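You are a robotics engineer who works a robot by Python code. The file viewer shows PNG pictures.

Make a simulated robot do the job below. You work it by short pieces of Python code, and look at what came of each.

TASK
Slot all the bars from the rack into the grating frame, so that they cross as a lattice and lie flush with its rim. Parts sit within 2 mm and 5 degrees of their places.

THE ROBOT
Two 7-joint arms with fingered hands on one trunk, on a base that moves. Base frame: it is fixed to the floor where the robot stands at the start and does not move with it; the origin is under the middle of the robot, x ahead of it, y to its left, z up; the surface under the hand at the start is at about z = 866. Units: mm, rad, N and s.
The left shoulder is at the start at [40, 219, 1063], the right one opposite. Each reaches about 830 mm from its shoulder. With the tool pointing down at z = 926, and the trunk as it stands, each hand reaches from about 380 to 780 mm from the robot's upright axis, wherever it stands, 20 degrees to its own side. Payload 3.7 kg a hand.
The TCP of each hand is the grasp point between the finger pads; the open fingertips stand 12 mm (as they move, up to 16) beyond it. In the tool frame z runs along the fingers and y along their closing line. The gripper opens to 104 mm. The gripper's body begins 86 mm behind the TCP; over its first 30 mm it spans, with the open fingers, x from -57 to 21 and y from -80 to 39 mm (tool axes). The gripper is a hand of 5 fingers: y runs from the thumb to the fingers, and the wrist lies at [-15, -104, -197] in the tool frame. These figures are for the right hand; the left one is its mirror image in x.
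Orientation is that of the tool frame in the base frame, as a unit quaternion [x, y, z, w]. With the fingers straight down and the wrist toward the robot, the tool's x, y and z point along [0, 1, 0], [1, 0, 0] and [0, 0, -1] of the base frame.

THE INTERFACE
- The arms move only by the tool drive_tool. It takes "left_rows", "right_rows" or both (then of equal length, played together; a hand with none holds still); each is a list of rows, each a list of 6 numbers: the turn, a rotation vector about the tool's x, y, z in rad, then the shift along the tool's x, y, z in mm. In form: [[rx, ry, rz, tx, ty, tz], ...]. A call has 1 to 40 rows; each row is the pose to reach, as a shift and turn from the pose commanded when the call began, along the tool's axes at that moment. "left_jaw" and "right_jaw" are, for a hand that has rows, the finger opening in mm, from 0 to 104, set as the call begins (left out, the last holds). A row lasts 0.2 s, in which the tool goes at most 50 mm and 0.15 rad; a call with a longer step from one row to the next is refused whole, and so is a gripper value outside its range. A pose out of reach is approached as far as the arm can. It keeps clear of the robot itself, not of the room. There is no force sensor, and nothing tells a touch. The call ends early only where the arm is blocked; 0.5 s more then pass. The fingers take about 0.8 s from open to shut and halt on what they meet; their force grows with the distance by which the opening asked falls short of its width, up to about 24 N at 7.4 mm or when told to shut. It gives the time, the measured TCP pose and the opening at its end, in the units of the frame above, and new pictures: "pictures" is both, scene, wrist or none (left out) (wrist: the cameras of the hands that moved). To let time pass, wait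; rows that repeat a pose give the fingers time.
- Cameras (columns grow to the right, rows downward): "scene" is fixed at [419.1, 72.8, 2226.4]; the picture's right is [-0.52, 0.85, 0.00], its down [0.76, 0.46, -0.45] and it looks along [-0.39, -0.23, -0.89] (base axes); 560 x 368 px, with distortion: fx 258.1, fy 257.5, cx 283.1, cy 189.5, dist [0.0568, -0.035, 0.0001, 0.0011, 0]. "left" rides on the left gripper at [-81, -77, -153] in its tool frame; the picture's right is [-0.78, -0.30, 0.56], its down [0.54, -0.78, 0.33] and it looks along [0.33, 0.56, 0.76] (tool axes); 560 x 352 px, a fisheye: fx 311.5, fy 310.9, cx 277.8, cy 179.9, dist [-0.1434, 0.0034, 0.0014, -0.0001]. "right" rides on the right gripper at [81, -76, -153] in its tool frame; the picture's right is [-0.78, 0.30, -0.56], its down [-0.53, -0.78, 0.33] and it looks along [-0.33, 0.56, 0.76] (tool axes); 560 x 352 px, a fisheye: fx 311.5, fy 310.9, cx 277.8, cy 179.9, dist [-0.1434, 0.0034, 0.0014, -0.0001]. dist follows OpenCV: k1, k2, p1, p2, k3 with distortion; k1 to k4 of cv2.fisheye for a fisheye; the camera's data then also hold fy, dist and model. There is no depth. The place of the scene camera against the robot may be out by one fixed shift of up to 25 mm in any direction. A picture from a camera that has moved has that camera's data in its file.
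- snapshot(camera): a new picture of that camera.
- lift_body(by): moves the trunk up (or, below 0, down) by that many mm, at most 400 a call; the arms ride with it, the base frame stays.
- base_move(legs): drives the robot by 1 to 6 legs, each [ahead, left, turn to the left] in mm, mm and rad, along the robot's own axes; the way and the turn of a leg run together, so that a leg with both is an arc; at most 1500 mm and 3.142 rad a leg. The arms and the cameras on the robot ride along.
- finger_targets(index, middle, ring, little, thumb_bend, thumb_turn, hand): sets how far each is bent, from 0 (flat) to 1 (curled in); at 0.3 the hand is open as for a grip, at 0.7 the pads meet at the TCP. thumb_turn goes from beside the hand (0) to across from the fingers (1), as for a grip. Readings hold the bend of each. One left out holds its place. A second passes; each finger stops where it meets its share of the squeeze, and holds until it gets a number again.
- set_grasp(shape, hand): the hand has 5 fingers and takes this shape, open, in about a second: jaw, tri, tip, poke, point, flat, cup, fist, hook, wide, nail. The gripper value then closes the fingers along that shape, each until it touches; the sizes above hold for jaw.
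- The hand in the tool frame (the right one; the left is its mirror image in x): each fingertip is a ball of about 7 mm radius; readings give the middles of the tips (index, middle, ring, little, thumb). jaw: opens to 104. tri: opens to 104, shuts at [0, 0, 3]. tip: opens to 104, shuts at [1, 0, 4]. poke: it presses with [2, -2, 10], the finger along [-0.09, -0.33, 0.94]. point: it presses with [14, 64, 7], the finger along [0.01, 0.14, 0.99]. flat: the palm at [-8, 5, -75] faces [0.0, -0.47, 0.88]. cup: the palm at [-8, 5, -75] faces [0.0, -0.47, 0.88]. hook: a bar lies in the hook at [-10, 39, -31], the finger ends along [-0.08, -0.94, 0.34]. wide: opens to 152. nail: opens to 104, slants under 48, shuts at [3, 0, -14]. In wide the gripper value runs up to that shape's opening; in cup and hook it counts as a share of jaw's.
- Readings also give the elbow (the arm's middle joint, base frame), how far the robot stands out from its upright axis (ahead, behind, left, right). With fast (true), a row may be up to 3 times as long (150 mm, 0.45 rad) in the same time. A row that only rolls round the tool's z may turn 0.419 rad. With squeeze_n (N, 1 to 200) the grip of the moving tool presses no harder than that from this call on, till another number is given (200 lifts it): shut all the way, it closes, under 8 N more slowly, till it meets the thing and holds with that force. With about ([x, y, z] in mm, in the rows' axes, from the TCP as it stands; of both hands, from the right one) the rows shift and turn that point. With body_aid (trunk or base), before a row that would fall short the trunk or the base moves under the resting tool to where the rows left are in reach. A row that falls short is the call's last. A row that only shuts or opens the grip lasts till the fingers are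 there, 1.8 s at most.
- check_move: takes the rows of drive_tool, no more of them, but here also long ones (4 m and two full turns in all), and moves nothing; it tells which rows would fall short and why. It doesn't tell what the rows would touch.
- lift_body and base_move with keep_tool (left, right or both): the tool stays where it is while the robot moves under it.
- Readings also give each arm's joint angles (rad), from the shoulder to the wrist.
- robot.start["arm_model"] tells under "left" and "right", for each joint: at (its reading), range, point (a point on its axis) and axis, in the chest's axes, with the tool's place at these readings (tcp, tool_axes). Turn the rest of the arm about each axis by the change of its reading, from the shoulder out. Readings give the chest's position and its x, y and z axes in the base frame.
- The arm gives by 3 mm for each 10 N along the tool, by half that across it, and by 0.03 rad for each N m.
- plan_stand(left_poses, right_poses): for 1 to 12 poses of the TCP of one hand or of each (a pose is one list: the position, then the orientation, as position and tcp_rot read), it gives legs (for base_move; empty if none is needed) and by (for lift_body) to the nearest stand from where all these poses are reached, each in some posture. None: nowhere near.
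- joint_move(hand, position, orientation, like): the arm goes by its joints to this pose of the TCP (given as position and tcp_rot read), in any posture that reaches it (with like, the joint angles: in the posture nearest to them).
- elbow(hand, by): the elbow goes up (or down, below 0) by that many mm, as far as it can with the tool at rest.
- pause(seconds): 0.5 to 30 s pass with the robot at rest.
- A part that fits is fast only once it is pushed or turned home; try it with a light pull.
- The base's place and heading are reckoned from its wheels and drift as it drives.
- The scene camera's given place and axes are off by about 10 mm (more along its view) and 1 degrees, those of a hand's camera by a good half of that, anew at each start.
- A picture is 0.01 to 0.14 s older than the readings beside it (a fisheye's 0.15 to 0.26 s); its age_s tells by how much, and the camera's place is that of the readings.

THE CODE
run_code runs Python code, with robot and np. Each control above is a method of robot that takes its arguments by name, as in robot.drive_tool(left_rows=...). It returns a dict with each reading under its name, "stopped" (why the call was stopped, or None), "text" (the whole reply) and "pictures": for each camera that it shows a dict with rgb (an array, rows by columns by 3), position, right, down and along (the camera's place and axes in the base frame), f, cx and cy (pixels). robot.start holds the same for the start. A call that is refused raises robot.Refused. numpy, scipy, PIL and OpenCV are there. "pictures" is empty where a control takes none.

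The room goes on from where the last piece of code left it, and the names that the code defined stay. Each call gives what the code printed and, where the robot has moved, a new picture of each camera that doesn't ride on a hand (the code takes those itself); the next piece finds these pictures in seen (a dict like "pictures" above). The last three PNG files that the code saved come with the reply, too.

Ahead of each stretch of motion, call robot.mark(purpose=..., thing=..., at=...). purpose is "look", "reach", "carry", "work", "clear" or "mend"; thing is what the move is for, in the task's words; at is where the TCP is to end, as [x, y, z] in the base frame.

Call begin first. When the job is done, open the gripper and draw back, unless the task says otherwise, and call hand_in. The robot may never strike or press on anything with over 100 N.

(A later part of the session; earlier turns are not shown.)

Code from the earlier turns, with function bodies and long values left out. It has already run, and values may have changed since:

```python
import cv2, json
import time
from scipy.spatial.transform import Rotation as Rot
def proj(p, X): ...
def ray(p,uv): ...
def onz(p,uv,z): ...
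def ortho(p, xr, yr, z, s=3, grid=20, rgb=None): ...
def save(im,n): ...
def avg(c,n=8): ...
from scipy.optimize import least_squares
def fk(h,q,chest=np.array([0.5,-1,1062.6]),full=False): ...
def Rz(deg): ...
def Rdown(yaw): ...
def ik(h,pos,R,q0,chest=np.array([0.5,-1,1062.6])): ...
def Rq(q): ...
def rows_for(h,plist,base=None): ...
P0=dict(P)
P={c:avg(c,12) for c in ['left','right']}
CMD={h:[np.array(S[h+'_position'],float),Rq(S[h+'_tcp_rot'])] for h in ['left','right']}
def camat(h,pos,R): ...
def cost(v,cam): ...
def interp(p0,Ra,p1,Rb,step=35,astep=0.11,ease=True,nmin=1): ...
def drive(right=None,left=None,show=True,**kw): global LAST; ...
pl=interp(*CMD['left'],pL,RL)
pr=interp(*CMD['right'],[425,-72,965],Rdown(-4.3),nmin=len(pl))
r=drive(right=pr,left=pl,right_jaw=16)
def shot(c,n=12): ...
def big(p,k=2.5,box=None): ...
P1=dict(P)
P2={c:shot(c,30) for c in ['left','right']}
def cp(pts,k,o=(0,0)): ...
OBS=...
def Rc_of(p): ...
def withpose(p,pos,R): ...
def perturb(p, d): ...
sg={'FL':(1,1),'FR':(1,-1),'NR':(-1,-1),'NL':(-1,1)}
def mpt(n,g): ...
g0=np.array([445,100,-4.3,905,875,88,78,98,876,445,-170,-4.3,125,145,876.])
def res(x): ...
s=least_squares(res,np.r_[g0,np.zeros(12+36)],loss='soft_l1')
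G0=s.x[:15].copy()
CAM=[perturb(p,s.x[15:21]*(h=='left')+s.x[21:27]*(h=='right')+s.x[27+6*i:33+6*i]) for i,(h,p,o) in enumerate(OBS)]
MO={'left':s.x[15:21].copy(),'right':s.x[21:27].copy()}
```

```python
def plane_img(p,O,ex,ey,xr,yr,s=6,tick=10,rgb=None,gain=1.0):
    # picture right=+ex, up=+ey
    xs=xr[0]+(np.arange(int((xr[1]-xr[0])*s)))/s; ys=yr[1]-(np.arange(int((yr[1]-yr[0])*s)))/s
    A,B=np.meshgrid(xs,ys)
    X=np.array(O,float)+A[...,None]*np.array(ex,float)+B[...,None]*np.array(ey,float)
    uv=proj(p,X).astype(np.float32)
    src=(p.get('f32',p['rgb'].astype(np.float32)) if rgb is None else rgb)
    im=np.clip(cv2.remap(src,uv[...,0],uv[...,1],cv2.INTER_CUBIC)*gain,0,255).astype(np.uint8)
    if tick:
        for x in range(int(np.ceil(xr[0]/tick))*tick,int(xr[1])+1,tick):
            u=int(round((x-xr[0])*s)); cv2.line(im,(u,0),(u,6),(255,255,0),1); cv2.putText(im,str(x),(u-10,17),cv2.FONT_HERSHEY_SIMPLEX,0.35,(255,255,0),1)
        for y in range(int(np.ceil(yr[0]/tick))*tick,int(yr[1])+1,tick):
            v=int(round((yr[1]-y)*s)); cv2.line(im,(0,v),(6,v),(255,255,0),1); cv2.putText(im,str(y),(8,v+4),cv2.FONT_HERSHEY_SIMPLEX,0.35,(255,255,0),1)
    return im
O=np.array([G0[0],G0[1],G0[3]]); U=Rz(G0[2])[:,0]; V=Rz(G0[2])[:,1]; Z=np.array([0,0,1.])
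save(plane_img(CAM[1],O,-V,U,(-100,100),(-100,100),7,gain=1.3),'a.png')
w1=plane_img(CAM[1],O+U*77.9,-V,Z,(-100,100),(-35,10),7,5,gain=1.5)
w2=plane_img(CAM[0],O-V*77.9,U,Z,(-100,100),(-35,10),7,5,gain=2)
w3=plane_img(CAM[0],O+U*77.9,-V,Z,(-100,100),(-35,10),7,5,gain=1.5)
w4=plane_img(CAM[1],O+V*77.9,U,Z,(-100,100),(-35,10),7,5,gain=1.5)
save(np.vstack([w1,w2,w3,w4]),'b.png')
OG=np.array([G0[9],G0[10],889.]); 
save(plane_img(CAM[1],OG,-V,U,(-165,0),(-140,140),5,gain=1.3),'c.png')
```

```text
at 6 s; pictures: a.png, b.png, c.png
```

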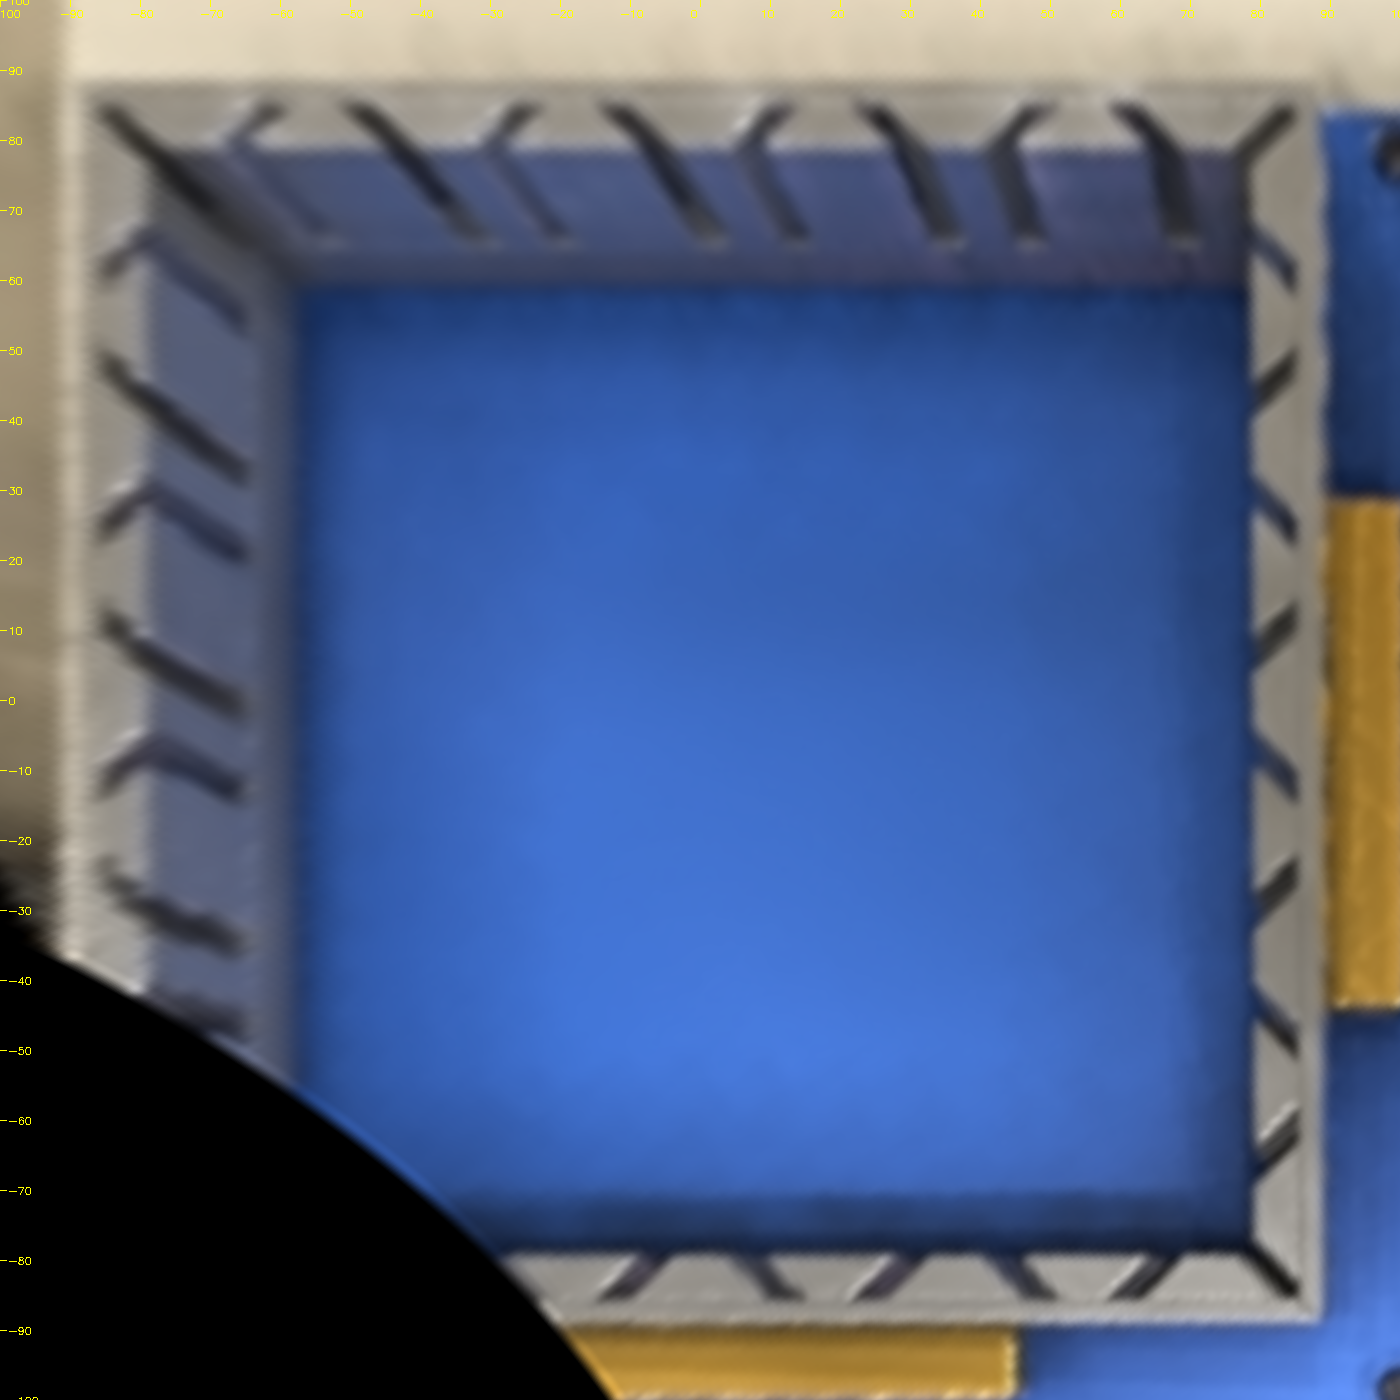

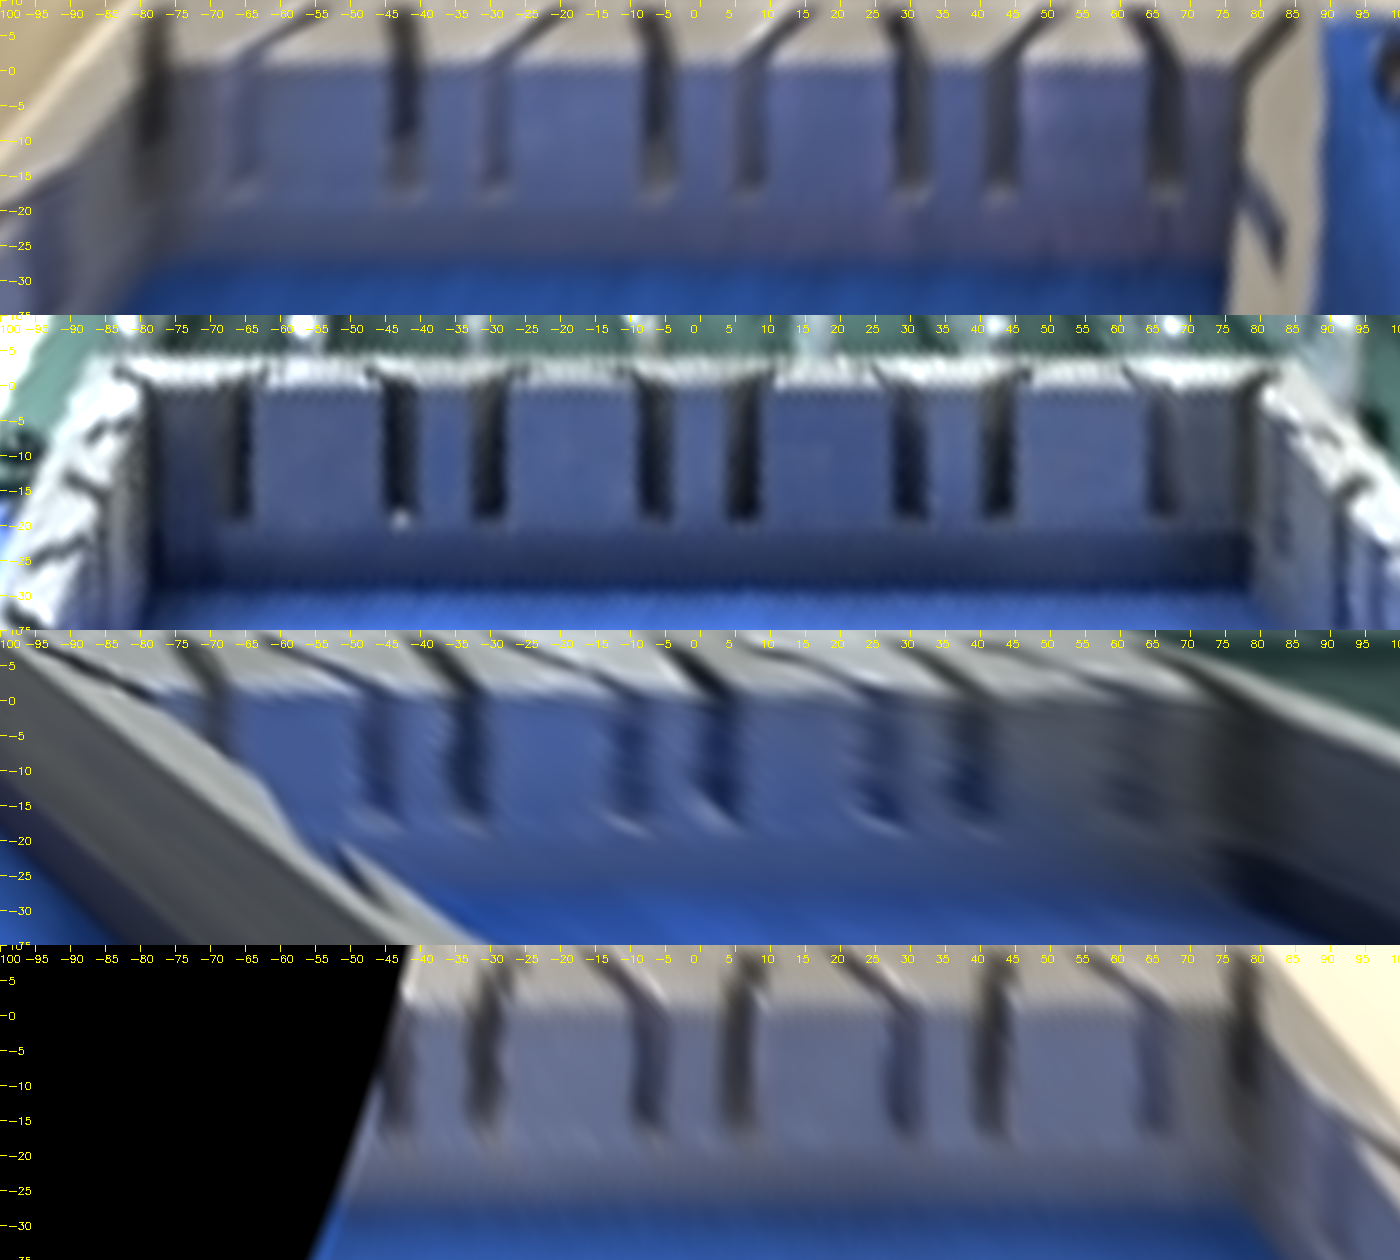

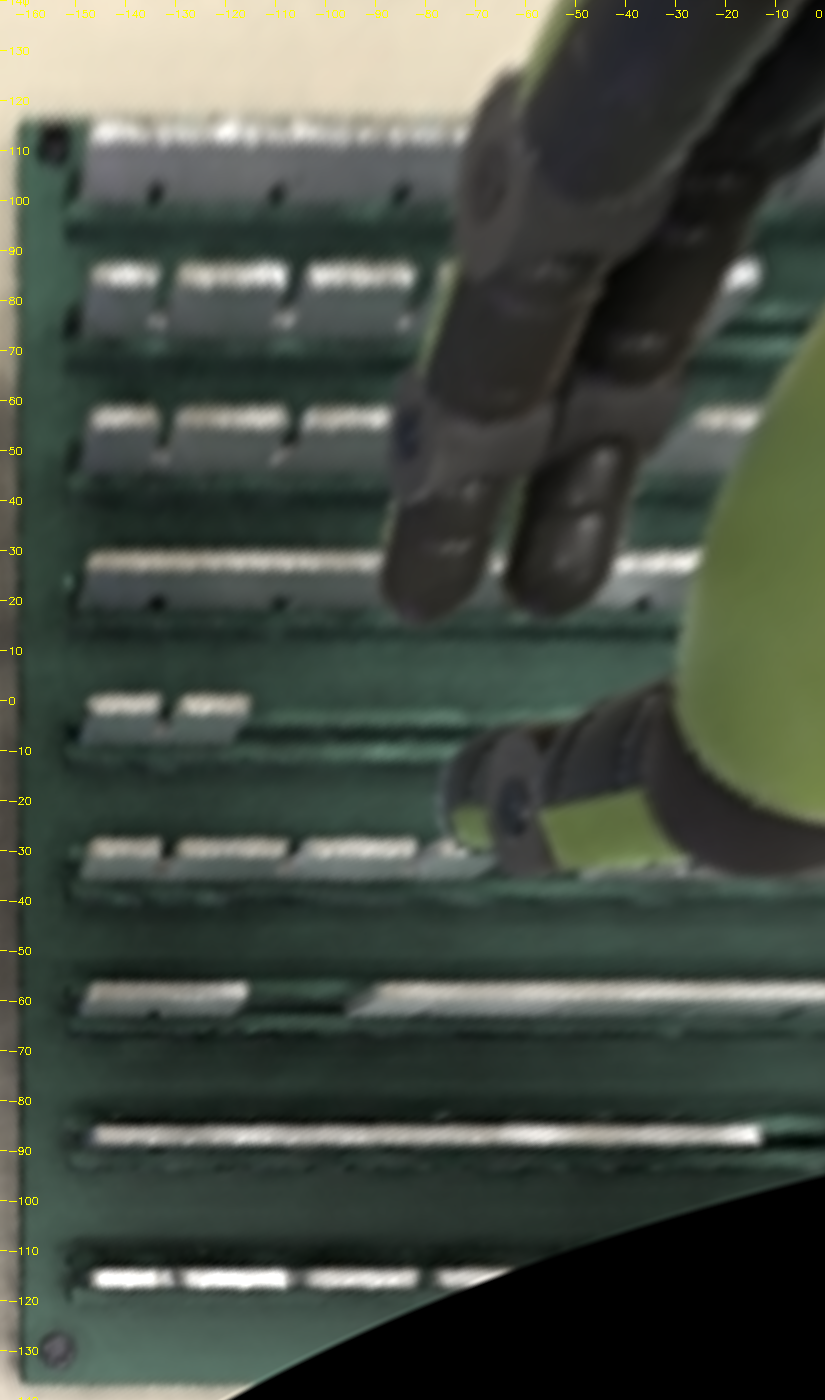

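```python
import os; print(os.cpu_count())
from scipy.ndimage import map_coordinates, gaussian_filter1d, gaussian_filter
G=dict(fx=G0[0],fy=G0[1],fyaw=G0[2],zt=G0[3]+0.3,ho=88.5,hi=78.5,hq=85.0,H=29.3,hp=106.,pitch=25.5,wp=3.4,wt=3.8,dp=19.5,
       c0=0.,c1=0.,c2=0.,c3=0.,cl=37.,cw=10.,ch=10.,
       gx=G0[9],gy=G0[10],gyaw=G0[11],gz=869.6,gu0=-138.,gu1=138.,gv=159.,bz=889.,rp=28.7,r0=114.,ve=146.5,L0=236.5,bt=3.0,bh=19.5,sw=3.4)
# rack content: (row, side(+1 left,-1 right), k (0 longest..4 shortest), notch up?)
BARS=[(0,1,3,0),(0,-1,1,0),(1,1,2,1),(1,-1,2,0),(2,1,0,1),(2,-1,4,1),(3,1,1,0),(3,-1,3,1),(4,1,4,1),(4,-1,4,0),(5,1,3,1),(5,-1,1,1),(6,1,4,0),(6,-1,0,0),(7,1,2,0),(7,-1,2,1),(8,1,1,1),(8,-1,3,0)]
def blen(k,g=None): g=g or G; return g['L0']-2*g['pitch']*abs(k)
def Fpose(g): return np.array([g['fx'],g['fy'],g['zt']]),Rz(g['fyaw'])
def rackpose(i,g=None):
    # bar axes as the tool's (x along, y across, z down); origin: middle of top face
    g=g or G; row,side,k,up=BARS[i]
    return np.array([g['gx'],g['gy'],0])+Rz(g['gyaw'])@np.array([g['r0']-row*g['rp']+g.get(f'du{i}',0),side*(g['ve']-blen(k,g)/2)+g.get(f'dv{i}',0),g['bz']]),Rdown(g['gyaw'])
def slotpose(dirn,k,g=None):
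    g=g or G; O,R=Fpose(g); Rb=Rdown(g['fyaw']+45*dirn)
    return O+Rb[:,1]*k*g['pitch'],Rb
R90=[Rz(90*i) for i in range(4)]
def frame_edges(g):
    E=[];N=[]
    ho,hi,hq,H,hp=g['ho'],g['hi'],g['hq'],g['H'],g['hp']; q=g['pitch']*2**.5; w=g['wt']/2**.5; w2=g['wp']/2**.5
    cs=sorted([(s*(hi-j*q),s) for s in (1,-1) for j in range(5)])
    base=[('ot',(ho,-ho,0),(ho,ho,0)),('ib',(hi,-hi,-H),(hi,hi,-H)),('ob',(ho,-ho,-H),(ho,ho,-H)),('ov',(ho,ho,-H),(ho,ho,0)),('pl',(hp,-hp,-H),(hp,hp,-H))]
    for (c,s),(c2,s2) in zip(cs[:-1],cs[1:]): base.append(('it',(hi,c+w+.5,0),(hi,c2-w-.5,0)))
    for c,s in cs[1:-1]:
        for e in (-1,1):
            base.append(('pt',(hi+.7,c+e*w+.7*s,0),(hq-.7,c+e*w+s*(hq-hi-.7),0)))
            base.append(('pv',(hi,c+e*w2,-2),(hi,c+e*w2,-g['dp']+2)))
    for e in (-1,1): base.append(('pt',(hi+1.5+e*w/2,hi+1.5-e*w/2,0),(hq-1.5+e*w/2,hq-1.5-e*w/2,0)))
    for i in range(4):
        c=g[f'c{i}'];a=ho+g['cw'];z=-H+g['ch'];l=g['cl']
        ex=[('cl',(a,c-l,z),(a,c+l,z)),('cl',(ho,c-l,z),(a,c-l,z)),('cl',(ho,c+l,z),(a,c+l,z)),('cl',(a,c-l,-H),(a,c+l,-H))]
        B=base+ex
        E.append(np.array([[b[1],b[2]] for b in B],float)@R90[i].T); N+=[b[0] for b in B]
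    O,R=Fpose(g); return np.concatenate(E)@R.T+O,N
def rack_edges(g):
    a,b,v,z=g['gu0'],g['gu1'],g['gv'],g['gz']
    E=np.array([[(a,-v,z),(a,v,z)],[(b,-v,z),(b,v,z)],[(a,v,z),(b,v,z)],[(a,-v,z),(b,-v,z)]],float)
    return E@Rz(g['gyaw']).T+[g['gx'],g['gy'],0],['gp']*4
def bar_edges(k,up,g=None):
    g=g or G; L=blen(k,g)/2;t=g['bt']/2;h=g['bh'];s=g['sw']/2;n=4-abs(k)
    xs=np.arange(-n,n+1)*g['pitch']; cuts=np.r_[-L,np.c_[xs-s,xs+s].ravel(),L].reshape(-1,2); whole=[(-L,L)]
    B=[]
    for y in (-t,t):
        for a,b in (cuts if up else whole): B.append(('top',(a+.5,y,0),(b-.5,y,0)))
        for a,b in (whole if up else cuts): B.append(('bot',(a+.5,y,h),(b-.5,y,h)))
        for x in (-L,L): B.append(('endv',(x,y,1),(x,y,h-1)))
        for x in cuts.ravel()[1:-1]: B.append(('slv',(x,y,1 if up else h/2+1),(x,y,h/2-1 if up else h-1)))
    for x in (cuts.ravel() if up else (-L,L)): B.append(('endt',(x,-t*.6,0),(x,t*.6,0)))
    return np.array([[b[1],b[2]] for b in B],float),[b[0] for b in B]
def frame_boxes(g):
    O,R=Fpose(g);B=[]
    for i in range(4):
        B.append((O,R@R90[i],np.array([g['hi'],-g['ho'],-g['H']]),np.array([g['ho'],g['ho'],0])))
        B.append((O,R@R90[i],np.array([g['ho'],g[f'c{i}']-g['cl'],-g['H']]),np.array([g['ho']+g['cw'],g[f'c{i}']+g['cl'],-g['H']+g['ch']])))
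    return B
def bar_box(pose,k,g=None):
    g=g or G; return (pose[0],pose[1],np.array([-blen(k,g)/2,-g['bt']/2,0]),np.array([blen(k,g)/2,g['bt']/2,g['bh']]))
def occluded(C,X,boxes,eps=0.12):
    oc=np.zeros(len(X),bool)
    for O,R,lo,hi in boxes:
        c=(C-O)@R; d=(X-C)@R; d=np.where(np.abs(d)<1e-9,1e-9,d)
        t1=(lo+eps-c)/d;t2=(hi-eps-c)/d
        tn=np.minimum(t1,t2).max(1);tf=np.maximum(t1,t2).min(1)
        oc|=(tn<tf)&(tn<1)&(tf>0)
    return oc
def sample_edges(p,E,sp=2.5):
    a=proj(p,E[:,0]);b=proj(p,E[:,1]); n=np.clip((np.linalg.norm(a-b,axis=1)/sp).astype(int),1,150)
    idx=np.repeat(np.arange(len(E)),n); t=np.concatenate([(np.arange(m)+.5)/m for m in n])
    return idx,t
def pts(E,idx,t): return E[idx,0]*(1-t[:,None])+E[idx,1]*t[:,None]
def poly_mask(polys,k=1,dil=3):
    m=np.zeros((352,560),np.uint8)
    for pl in polys: cv2.fillPoly(m,[np.round(np.array(pl)/k).astype(np.int32)],1)
    return cv2.dilate(m,np.ones((2*dil+1,2*dil+1),np.uint8))>0
M_Ropen=poly_mask([[(565,290),(600,262),(735,210),(790,212),(895,290),(1030,420),(1120,400),(1120,704),(880,704),(880,680),(820,620),(790,540),(640,615),(500,668),(460,655),(465,620),(590,525),(610,470),(680,400),(740,380),(650,368),(600,345)]],2)
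M_Lopen=poly_mask([[(0,470),(70,438),(125,455),(240,320),(330,250),(400,233),(500,265),(558,315),(520,362),(460,385),(400,400),(490,450),(550,545),(670,630),(660,668),(600,662),(480,620),(370,565),(345,650),(290,704),(0,704)]],2)
M_Rtri=poly_mask([[(645,500),(690,420),(750,345),(900,270),(980,265),(1120,365),(1280,520),(1400,510),(1400,880),(1100,880),(1040,790),(1000,670),(830,730),(770,735),(660,685),(632,640),(650,595),(700,600),(700,545)]],2.5)
yy,xx=np.mgrid[:352,:560]; M_out=(np.hypot(xx-277.8,yy-179.9)>277)|(xx<4)|(xx>555)|(yy<4)|(yy>347)
def measure(p,E,idx,t,r=2.0,gmin=3.0):
    X=pts(E,idx,t); D=E[idx,1]-E[idx,0]; D/=np.linalg.norm(D,axis=1,keepdims=True)
    uv=proj(p,X); T=proj(p,X+0.2*D)-uv; T/=np.linalg.norm(T,axis=1,keepdims=True)+1e-12; Nn=np.c_[-T[:,1],T[:,0]]
    s=np.arange(-r-1.5,r+1.51,0.25); im=p.get('f32',None); im=p['rgb'].astype(np.float32) if im is None else im
    prof=0
    for a in (-0.8,0,0.8):
        Q=(uv[:,None]+s[None,:,None]*Nn[:,None]+a*T[:,None]).astype(np.float32)
        prof=prof+cv2.remap(im,Q[...,0],Q[...,1],cv2.INTER_CUBIC,borderMode=cv2.BORDER_REPLICATE)/3
    d=gaussian_filter1d(prof,1.6,axis=1,order=1)*4
    lum=d@np.array([.3,.59,.11]); gm=np.sqrt(lum**2+0.25*((d-lum[...,None])**2).sum(-1))
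    pk=np.zeros_like(gm,bool); pk[:,1:-1]=(gm[:,1:-1]>gm[:,:-2])&(gm[:,1:-1]>=gm[:,2:]); pk&=np.abs(s)[None]<=r
    sc=np.where(pk,gm*np.exp(-0.5*(s/(r*0.7))**2)[None],0); j=np.clip(sc.argmax(1),1,len(s)-2); i=np.arange(len(j))
    a,b,c=gm[i,j-1],gm[i,j],gm[i,j+1]; off=s[j]+0.25*np.clip(0.5*(a-c)/(a-2*b+c-1e-9),-1,1)
    ok=(sc.max(1)>0)&(b>gmin)
    return dict(idx=idx[ok],t=t[ok],n=Nn[ok],uv=(uv+off[:,None]*Nn)[ok],w=(b/np.sqrt(b*b+10**2))[ok],sg=np.sign(lum[i,j])[ok],off=off[ok])
def visible(p,E,boxes,mask,sp=2.5):
    idx,t=sample_edges(p,E,sp); X=pts(E,idx,t); uv=proj(p,X)
    dd=X-p['position']; front=dd@p['along']>0.4*np.linalg.norm(dd,axis=1)
    u=np.clip(uv[:,0].round().astype(int),0,559);v=np.clip(uv[:,1].round().astype(int),0,351)
    ok=front&~(M_out|mask)[v,u]; ok[ok]=~occluded(p['position'],X[ok],boxes)
    return idx[ok],t[ok]
def overlay(p,E,boxes,mask,k=5,box=None,gain=1.2,col=(255,0,0),im=None,sp=1.0):
    box=box or (0,0,560,352)
    if im is None: im=np.clip(big(p,k,box).astype(float)*gain,0,255).astype(np.uint8)
    idx,t=visible(p,E,boxes,mask,sp); uv=(proj(p,pts(E,idx,t))-box[:2]+.5)*k-.5
    for u,v in uv.round().astype(int):
        if 0<=u<im.shape[1] and 0<=v<im.shape[0]: im[v:v+2,u:u+2]=col
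    return im
def scene(g,inrack,placed=()):
    E1,N1=frame_edges(g);E2,N2=rack_edges(g);E=[E1,E2];N=N1+N2;B=frame_boxes(g)
    for i in inrack:
        e,n=bar_edges(BARS[i][2],BARS[i][3],g); o,R=rackpose(i,g); kp=[j for j,x in enumerate(n) if x in('top','endt')]
        E.append(e[kp]@R.T+o); N+=['r'+n[j] for j in kp]; B.append(bar_box((o,R),BARS[i][2],g))
    return np.concatenate(E),np.array(N),B
G.update(c3=-7.5,c2=7.5,c1=-7.5,c0=7.5)
E,N,B=scene(G,range(18))
save(overlay(CAM[1],E,B,M_Rtri,4,(0,10,400,352)),'a.png');save(overlay(CAM[0],E,B,M_Lopen,5,(295,15,545,285)),'b.png');save(overlay(CAM[5],E,B,M_Ropen,4,(0,30,290,352)),'c.png')
```

```text
2
at 6 s; pictures: a.png, b.png, c.png
```

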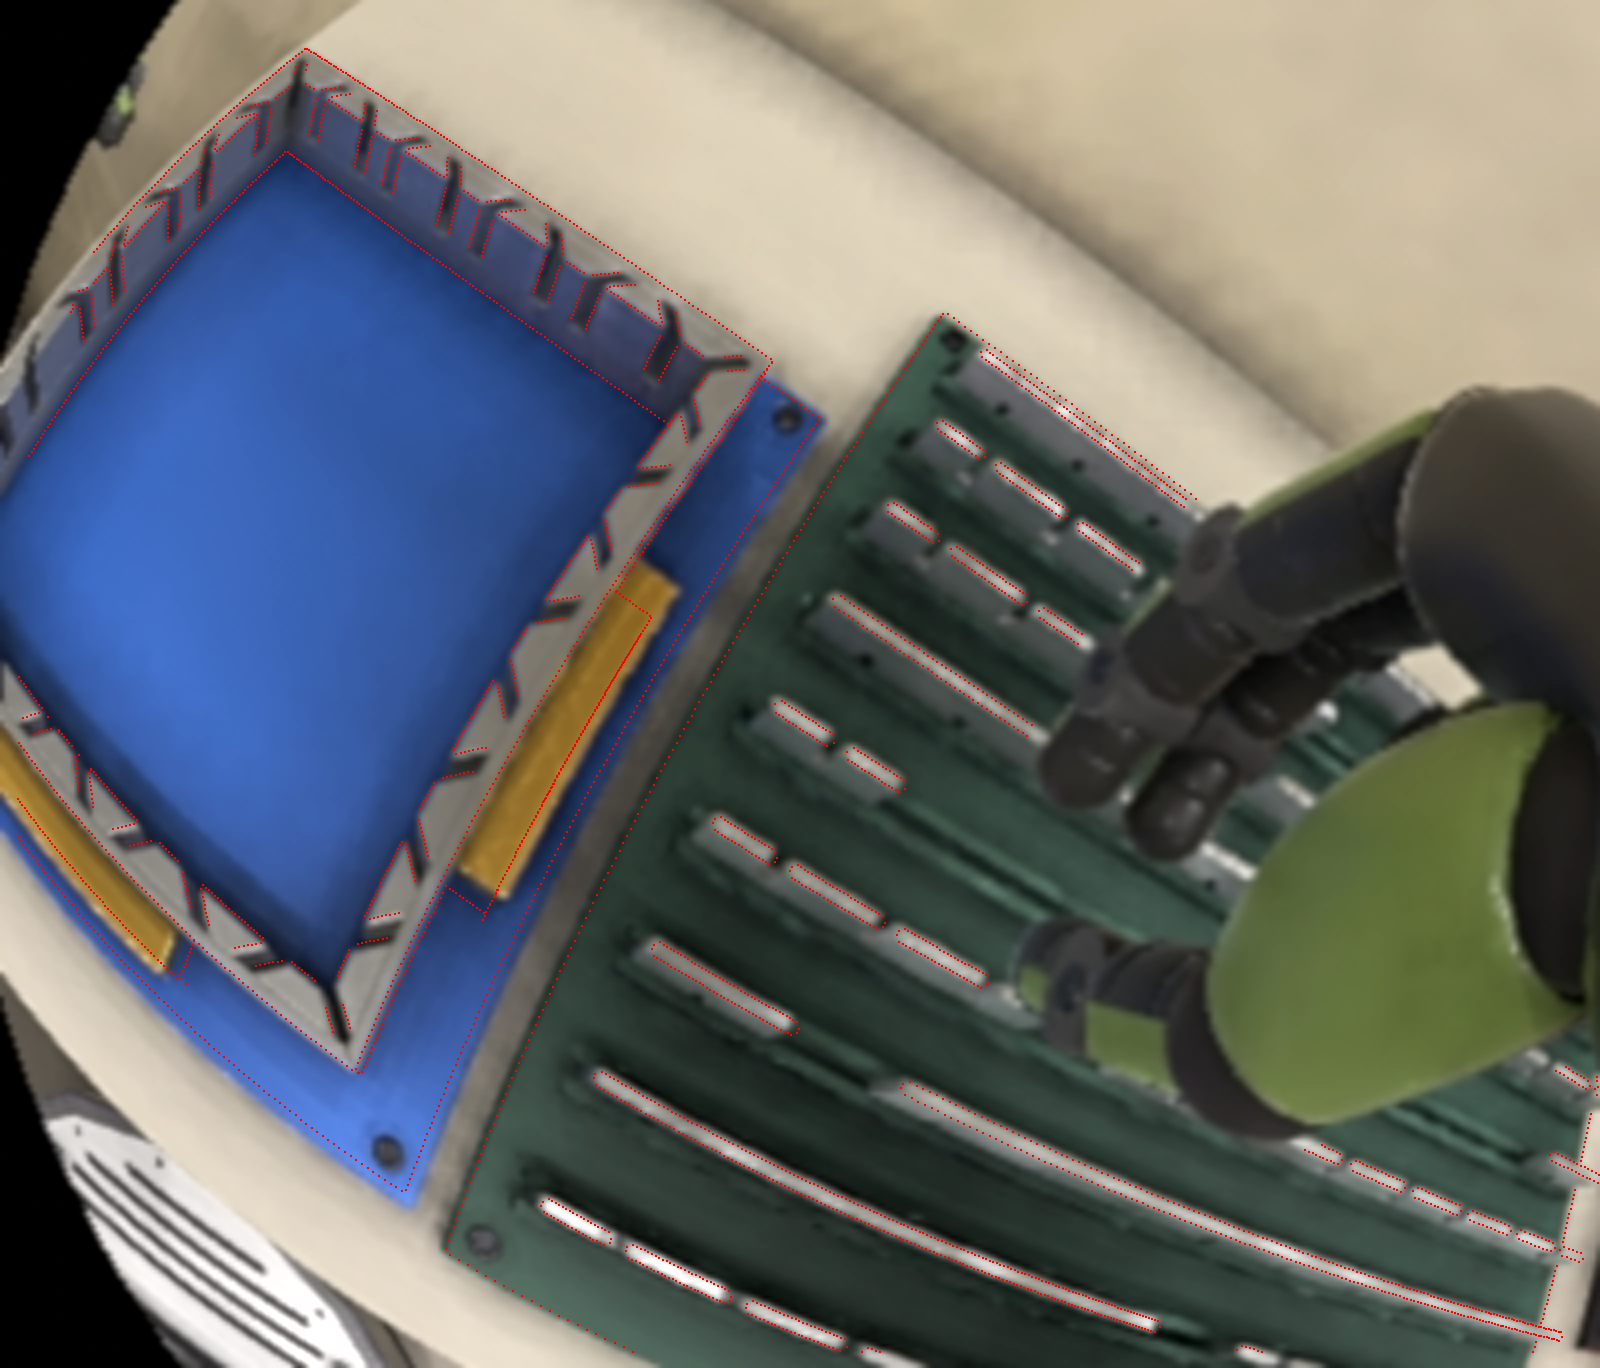

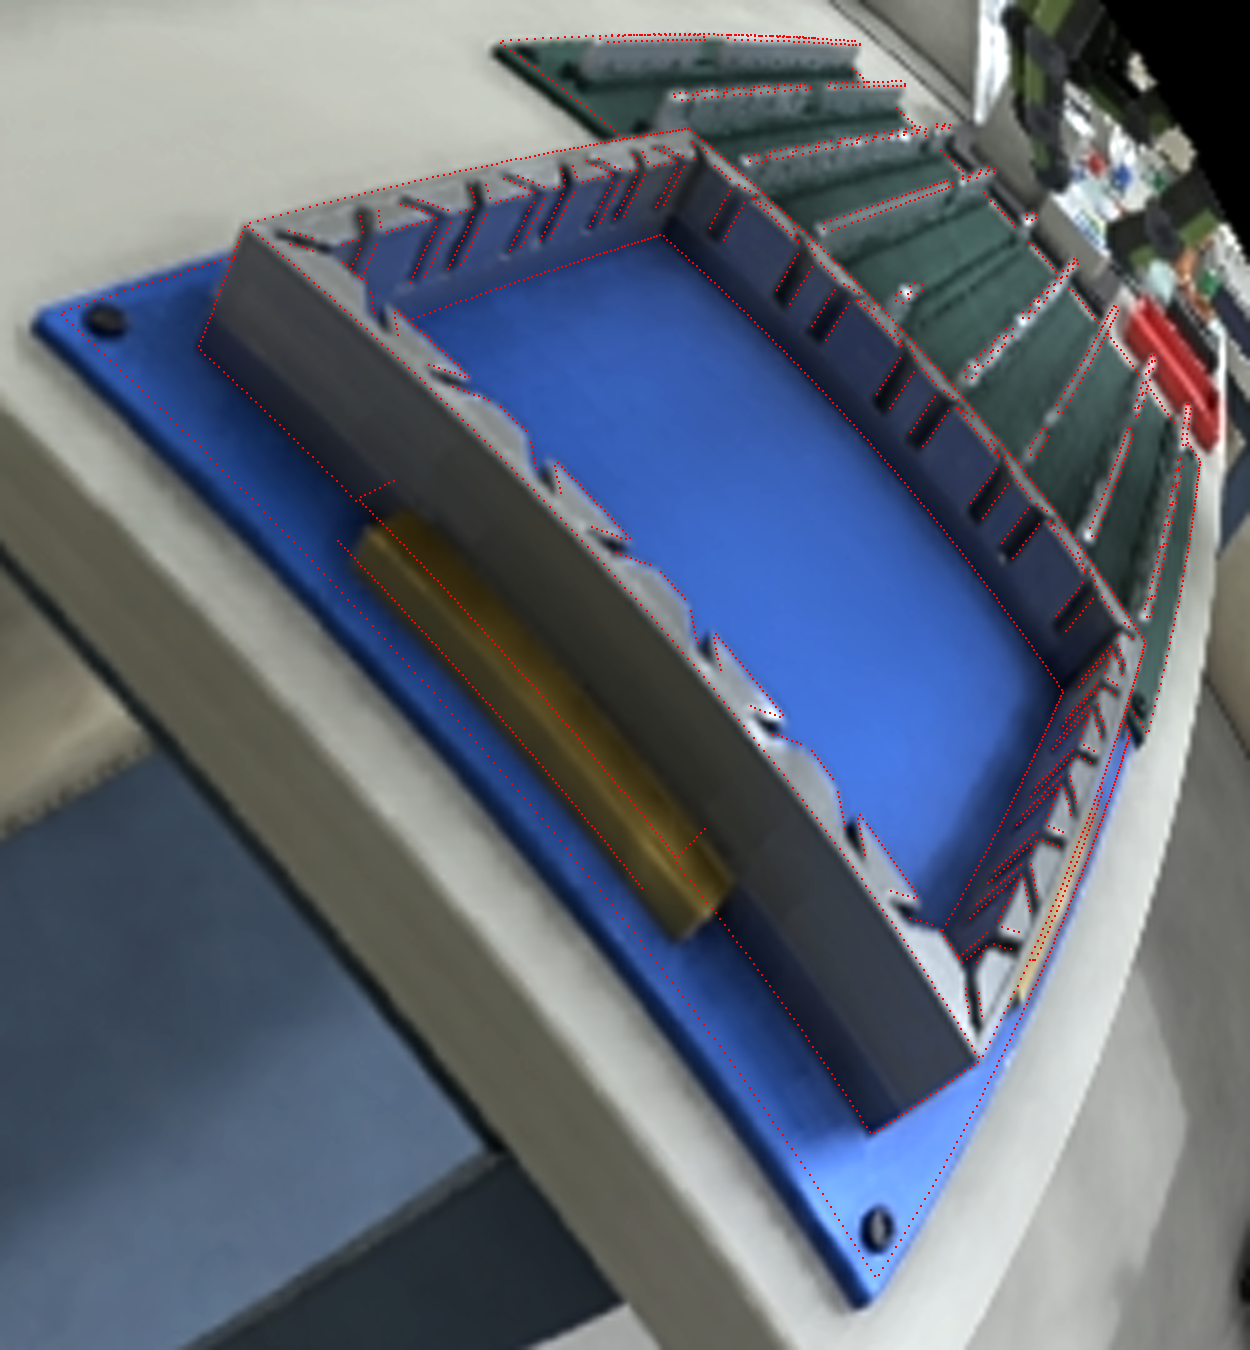

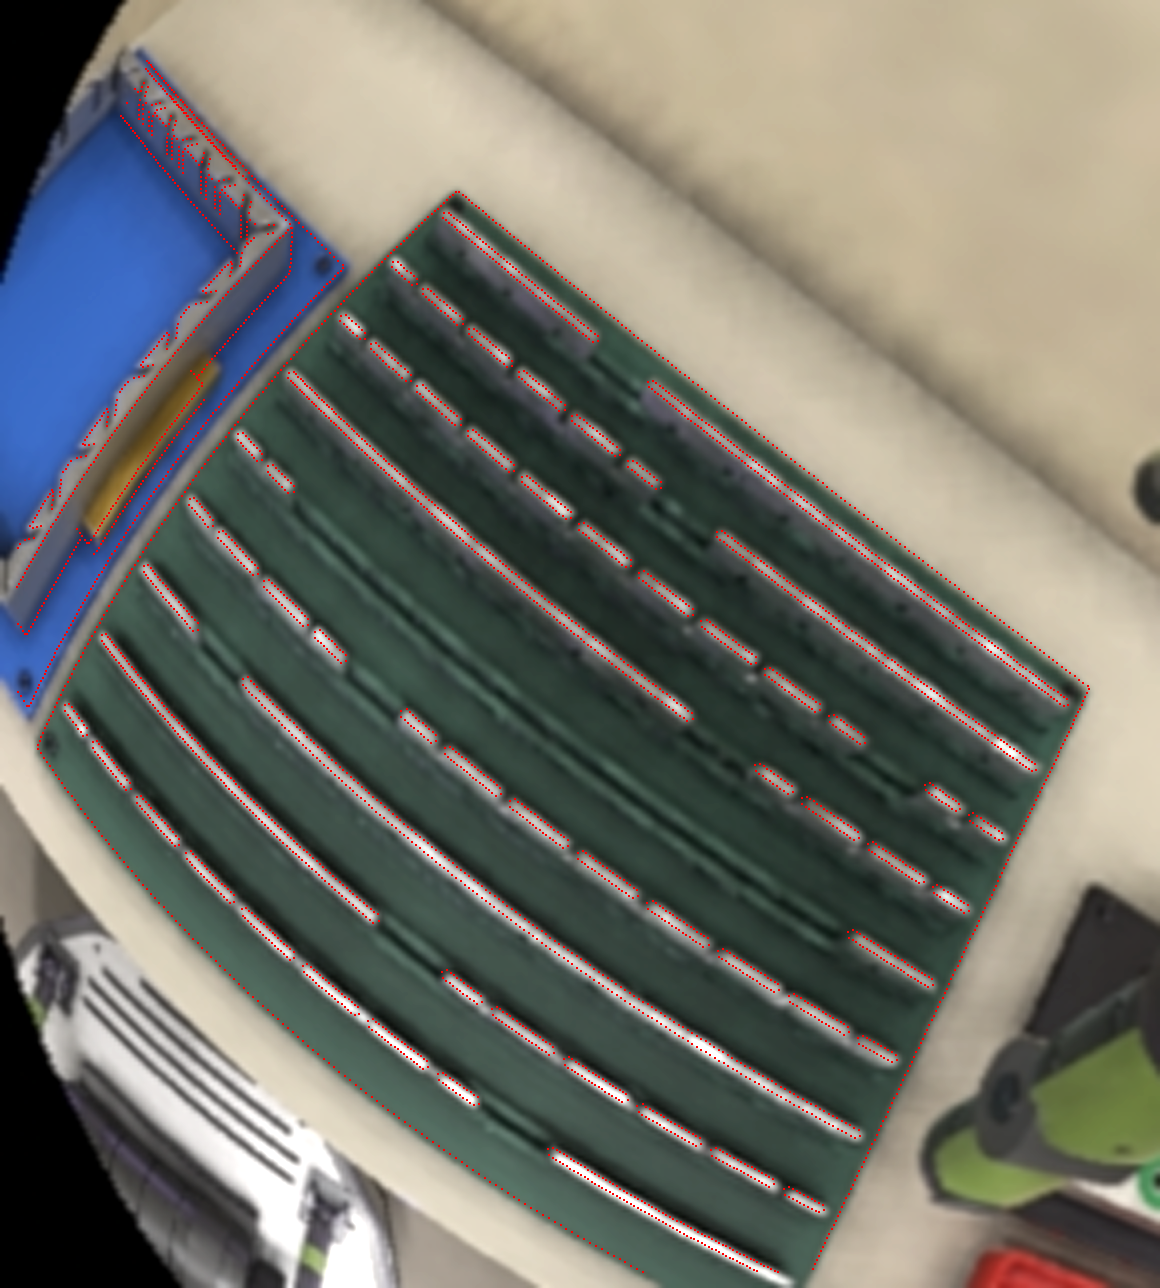

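```python
G.update(c0=0,c1=0,c2=0,c3=0,hp=108.5,cw=12,ch=9,cl=39,bias_left=0.,bias_right=0.)
VIEWS=[dict(h=h,raw=p,cam=c,mask=m,inrack=list(range(18)),wpos=w) for (h,p,o),c,m,w in zip(OBS,CAM,[M_Lopen,M_Rtri,M_Lopen,M_Ropen,M_Lopen,M_Ropen],[1,1,1,1,2,2])]
def pose_delta(p,q):
    R=Rc_of(p); return np.r_[R.T@(q['position']-p['position']),Rot.from_matrix(R.T@Rc_of(q)).as_rotvec()]
def eres(p,E,m,bias=0.): return ((proj(p,pts(E,m['idx'],m['t']))-m['uv'])*m['n']).sum(1)-bias*m['sg']
WT=dict(ot=1,ib=.7,ob=.7,ov=1,pl=.5,it=1,pt=.8,pv=.7,cl=.4,gp=.4,rtop=.6,rendt=1.)
def bundle(names,r=2.0,its=2,prior={}):
    global MO
    for it in range(its):
        Ms=[]
        for v in VIEWS:
            E,N,B=scene(G,v['inrack']); idx,t=visible(v['cam'],E,B,v['mask'])
            if v['h']=='left': kp=~np.isin(N[idx],['rtop','rendt'] if v['raw'] is P2['left'] else ['rendt']); idx,t=idx[kp],t[kp]
            m=measure(v['cam'],E,idx,t,r); m['w']=m['w']*np.array([WT[n] for n in N[m['idx']]]); m['N']=N[m['idx']]; Ms.append(m)
        n=len(names); nv=len(VIEWS)
        x=np.r_[[G.get(k,0.) for k in names],MO['left'],MO['right'],np.concatenate([pose_delta(v['raw'],v['cam']) for v in VIEWS])]
        def parts(x,only=None,Ec={}):
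            g=dict(G); g.update(zip(names,x[:n])); out=[]; cache={}
            for i,(v,m) in enumerate(zip(VIEWS,Ms)):
                if only is not None and i!=only: out.append(base[i]); continue
                key=tuple(v['inrack'])
                if key not in cache: cache[key]=scene(g,v['inrack'])[0]
                out.append(eres(perturb(v['raw'],x[n+12+6*i:n+18+6*i]),cache[key],m,g['bias_'+v['h']]))
            pr=[x[n:n+3]/4,x[n+3:n+6]/.007,x[n+6:n+9]/4,x[n+9:n+12]/.007]
            for i,v in enumerate(VIEWS):
                d=x[n+12+6*i:n+18+6*i]-(x[n:n+6] if v['h']=='left' else x[n+6:n+12]); pr+=[d[:3]/v['wpos'],d[3:]/.003]
            pr.append(np.array([(g[k]-prior[k][0])/prior[k][1] for k in names if k in prior]))
            return out,np.concatenate(pr)
        for gn in range(2):
            base,pr=parts(x); r0=np.concatenate(base); w=np.concatenate([m['w'] for m in Ms])/0.8/np.sqrt(1+(r0/0.4)**2)
            f0=np.r_[r0*w,pr]; J=np.zeros((len(f0),len(x)))
            for j in range(len(x)):
                e=1e-5; xx_=x.copy(); xx_[j]+=e
                o,p_=parts(xx_,None if j<n else ((j-n-12)//6 if j>=n+12 else -1)); J[:,j]=(np.r_[np.concatenate(o)*w,p_]-f0)/e
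            H=J.T@J+1e-6*np.eye(len(x)); x=x-np.linalg.solve(H,J.T@f0)
        G.update(zip(names,x[:n])); MO={'left':x[n:n+6].copy(),'right':x[n+6:n+12].copy()}
        for i,v in enumerate(VIEWS): v['cam']=perturb(v['raw'],x[n+12+6*i:n+18+6*i])
        base,_=parts(x); print('med res',[round(float(np.median(np.abs(b))),2) for b in base])
    sd=np.sqrt(np.diag(np.linalg.inv(H)))
    print({k:(round(float(G[k]),2),round(float(s),2)) for k,s in zip(names,sd)}); print(MO); print(x[n+12:].reshape(-1,6))
    return Ms,base
names='fx fy fyaw zt ho hi H hp pitch wp wt cl cw ch gx gy gyaw gz gu0 gu1 gv bz rp ve L0 bt sw bias_left bias_right'.split()
t0=time.time(); Ms,base=bundle(names,2.5,3); Ms,base=bundle(names,1.5,2); print(time.time()-t0)
E,N,B=scene(G,range(18))
save(overlay(VIEWS[1]['cam'],E,B,M_Rtri,5,(0,10,300,330)),'a.png');save(overlay(VIEWS[0]['cam'],E,B,M_Lopen,5,(295,15,545,285)),'b.png')
```

```text
med res [0.2, 0.17, 0.17, 0.15, 0.13, 0.12]
med res [0.18, 0.17, 0.16, 0.15, 0.12, 0.11]
med res [0.18, 0.17, 0.16, 0.15, 0.12, 0.11]
{'fx': (449.04, 2.57), 'fy': (101.25, 1.91), 'fyaw': (-4.72, 0.2), 'zt': (897.84, 2.01), 'ho': (89.04, 0.47), 'hi': (79.39, 0.42), 'H': (30.09, 0.23), 'hp': (109.38, 0.58), 'pitch': (25.84, 0.14), 'wp': (3.94, 0.23), 'wt': (3.82, 0.17), 'cl': (39.66, 0.42), 'cw': (12.3, 0.17), 'ch': (9.36, 0.46), 'gx': (452.56, 2.88), 'gy': (-178.15, 1.99), 'gyaw': (-4.76, 0.2), 'gz': (866.48, 2.14), 'gu0': (-141.37, 1.39), 'gu1': (138.17, 0.54), 'gv': (161.54, 0.87), 'bz': (887.33, 2.06), 'rp': (28.89, 0.16), 've': (147.58, 0.8), 'L0': (237.59, 1.28), 'bt': (3.42, 0.13), 'sw': (4.91, 0.24), 'bias_left': (0.09, 0.03), 'bias_right': (0.19, 0.04)}
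{'left': array([-5.36 , -0.158,  0.59 ,  0.   ,  0.005,  0.003]), 'right': array([ 1.051,  3.608,  3.426, -0.004,  0.006,  0.002])}
[[-5.242  0.071  0.662  0.002  0.005  0.005]
 [ 1.577  4.319  3.265 -0.006  0.006  0.004]
 [-5.711 -0.357  0.369  0.001  0.007  0.003]
 [ 0.444  3.473  3.58  -0.002  0.007  0.001]
 [-5.768 -0.32   1.334 -0.002  0.005  0.004]
 [ 1.645  2.21   4.305 -0.003  0.006  0.002]]
med res [0.16, 0.17, 0.15, 0.14, 0.12, 0.11]
med res [0.16, 0.17, 0.15, 0.14, 0.12, 0.11]
{'fx': (448.97, 2.57), 'fy': (101.3, 1.91), 'fyaw': (-4.73, 0.2), 'zt': (897.8, 2.01), 'ho': (89.07, 0.47), 'hi': (79.37, 0.42), 'H': (30.13, 0.23), 'hp': (109.39, 0.58), 'pitch': (25.84, 0.14), 'wp': (3.96, 0.23), 'wt': (3.78, 0.17), 'cl': (39.68, 0.43), 'cw': (12.29, 0.17), 'ch': (9.33, 0.45), 'gx': (452.46, 2.88), 'gy': (-178.1, 1.99), 'gyaw': (-4.76, 0.2), 'gz': (866.51, 2.13), 'gu0': (-141.34, 1.39), 'gu1': (138.09, 0.52), 'gv': (161.52, 0.87), 'bz': (887.31, 2.06), 'rp': (28.89, 0.16), 've': (147.61, 0.8), 'L0': (237.65, 1.29), 'bt': (3.47, 0.13), 'sw': (4.89, 0.24), 'bias_left': (0.08, 0.03), 'bias_right': (0.17, 0.04)}
{'left': array([-5.421, -0.168,  0.473,  0.   ,  0.005,  0.004]), 'right': array([ 1.08 ,  3.616,  3.38 , -0.004,  0.006,  0.002])}
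[[-5.31   0.099  0.543  0.002  0.005  0.005]
 [ 1.643  4.329  3.205 -0.006  0.006  0.004]
 [-5.782 -0.401  0.231  0.001  0.007  0.003]
 [ 0.458  3.475  3.541 -0.002  0.007  0.001]
 [-5.772 -0.347  1.285 -0.002  0.005  0.004]
 [ 1.583  2.237  4.278 -0.004  0.006  0.002]]
6.15280294418335
at 6 s; pictures: a.png, b.png
```

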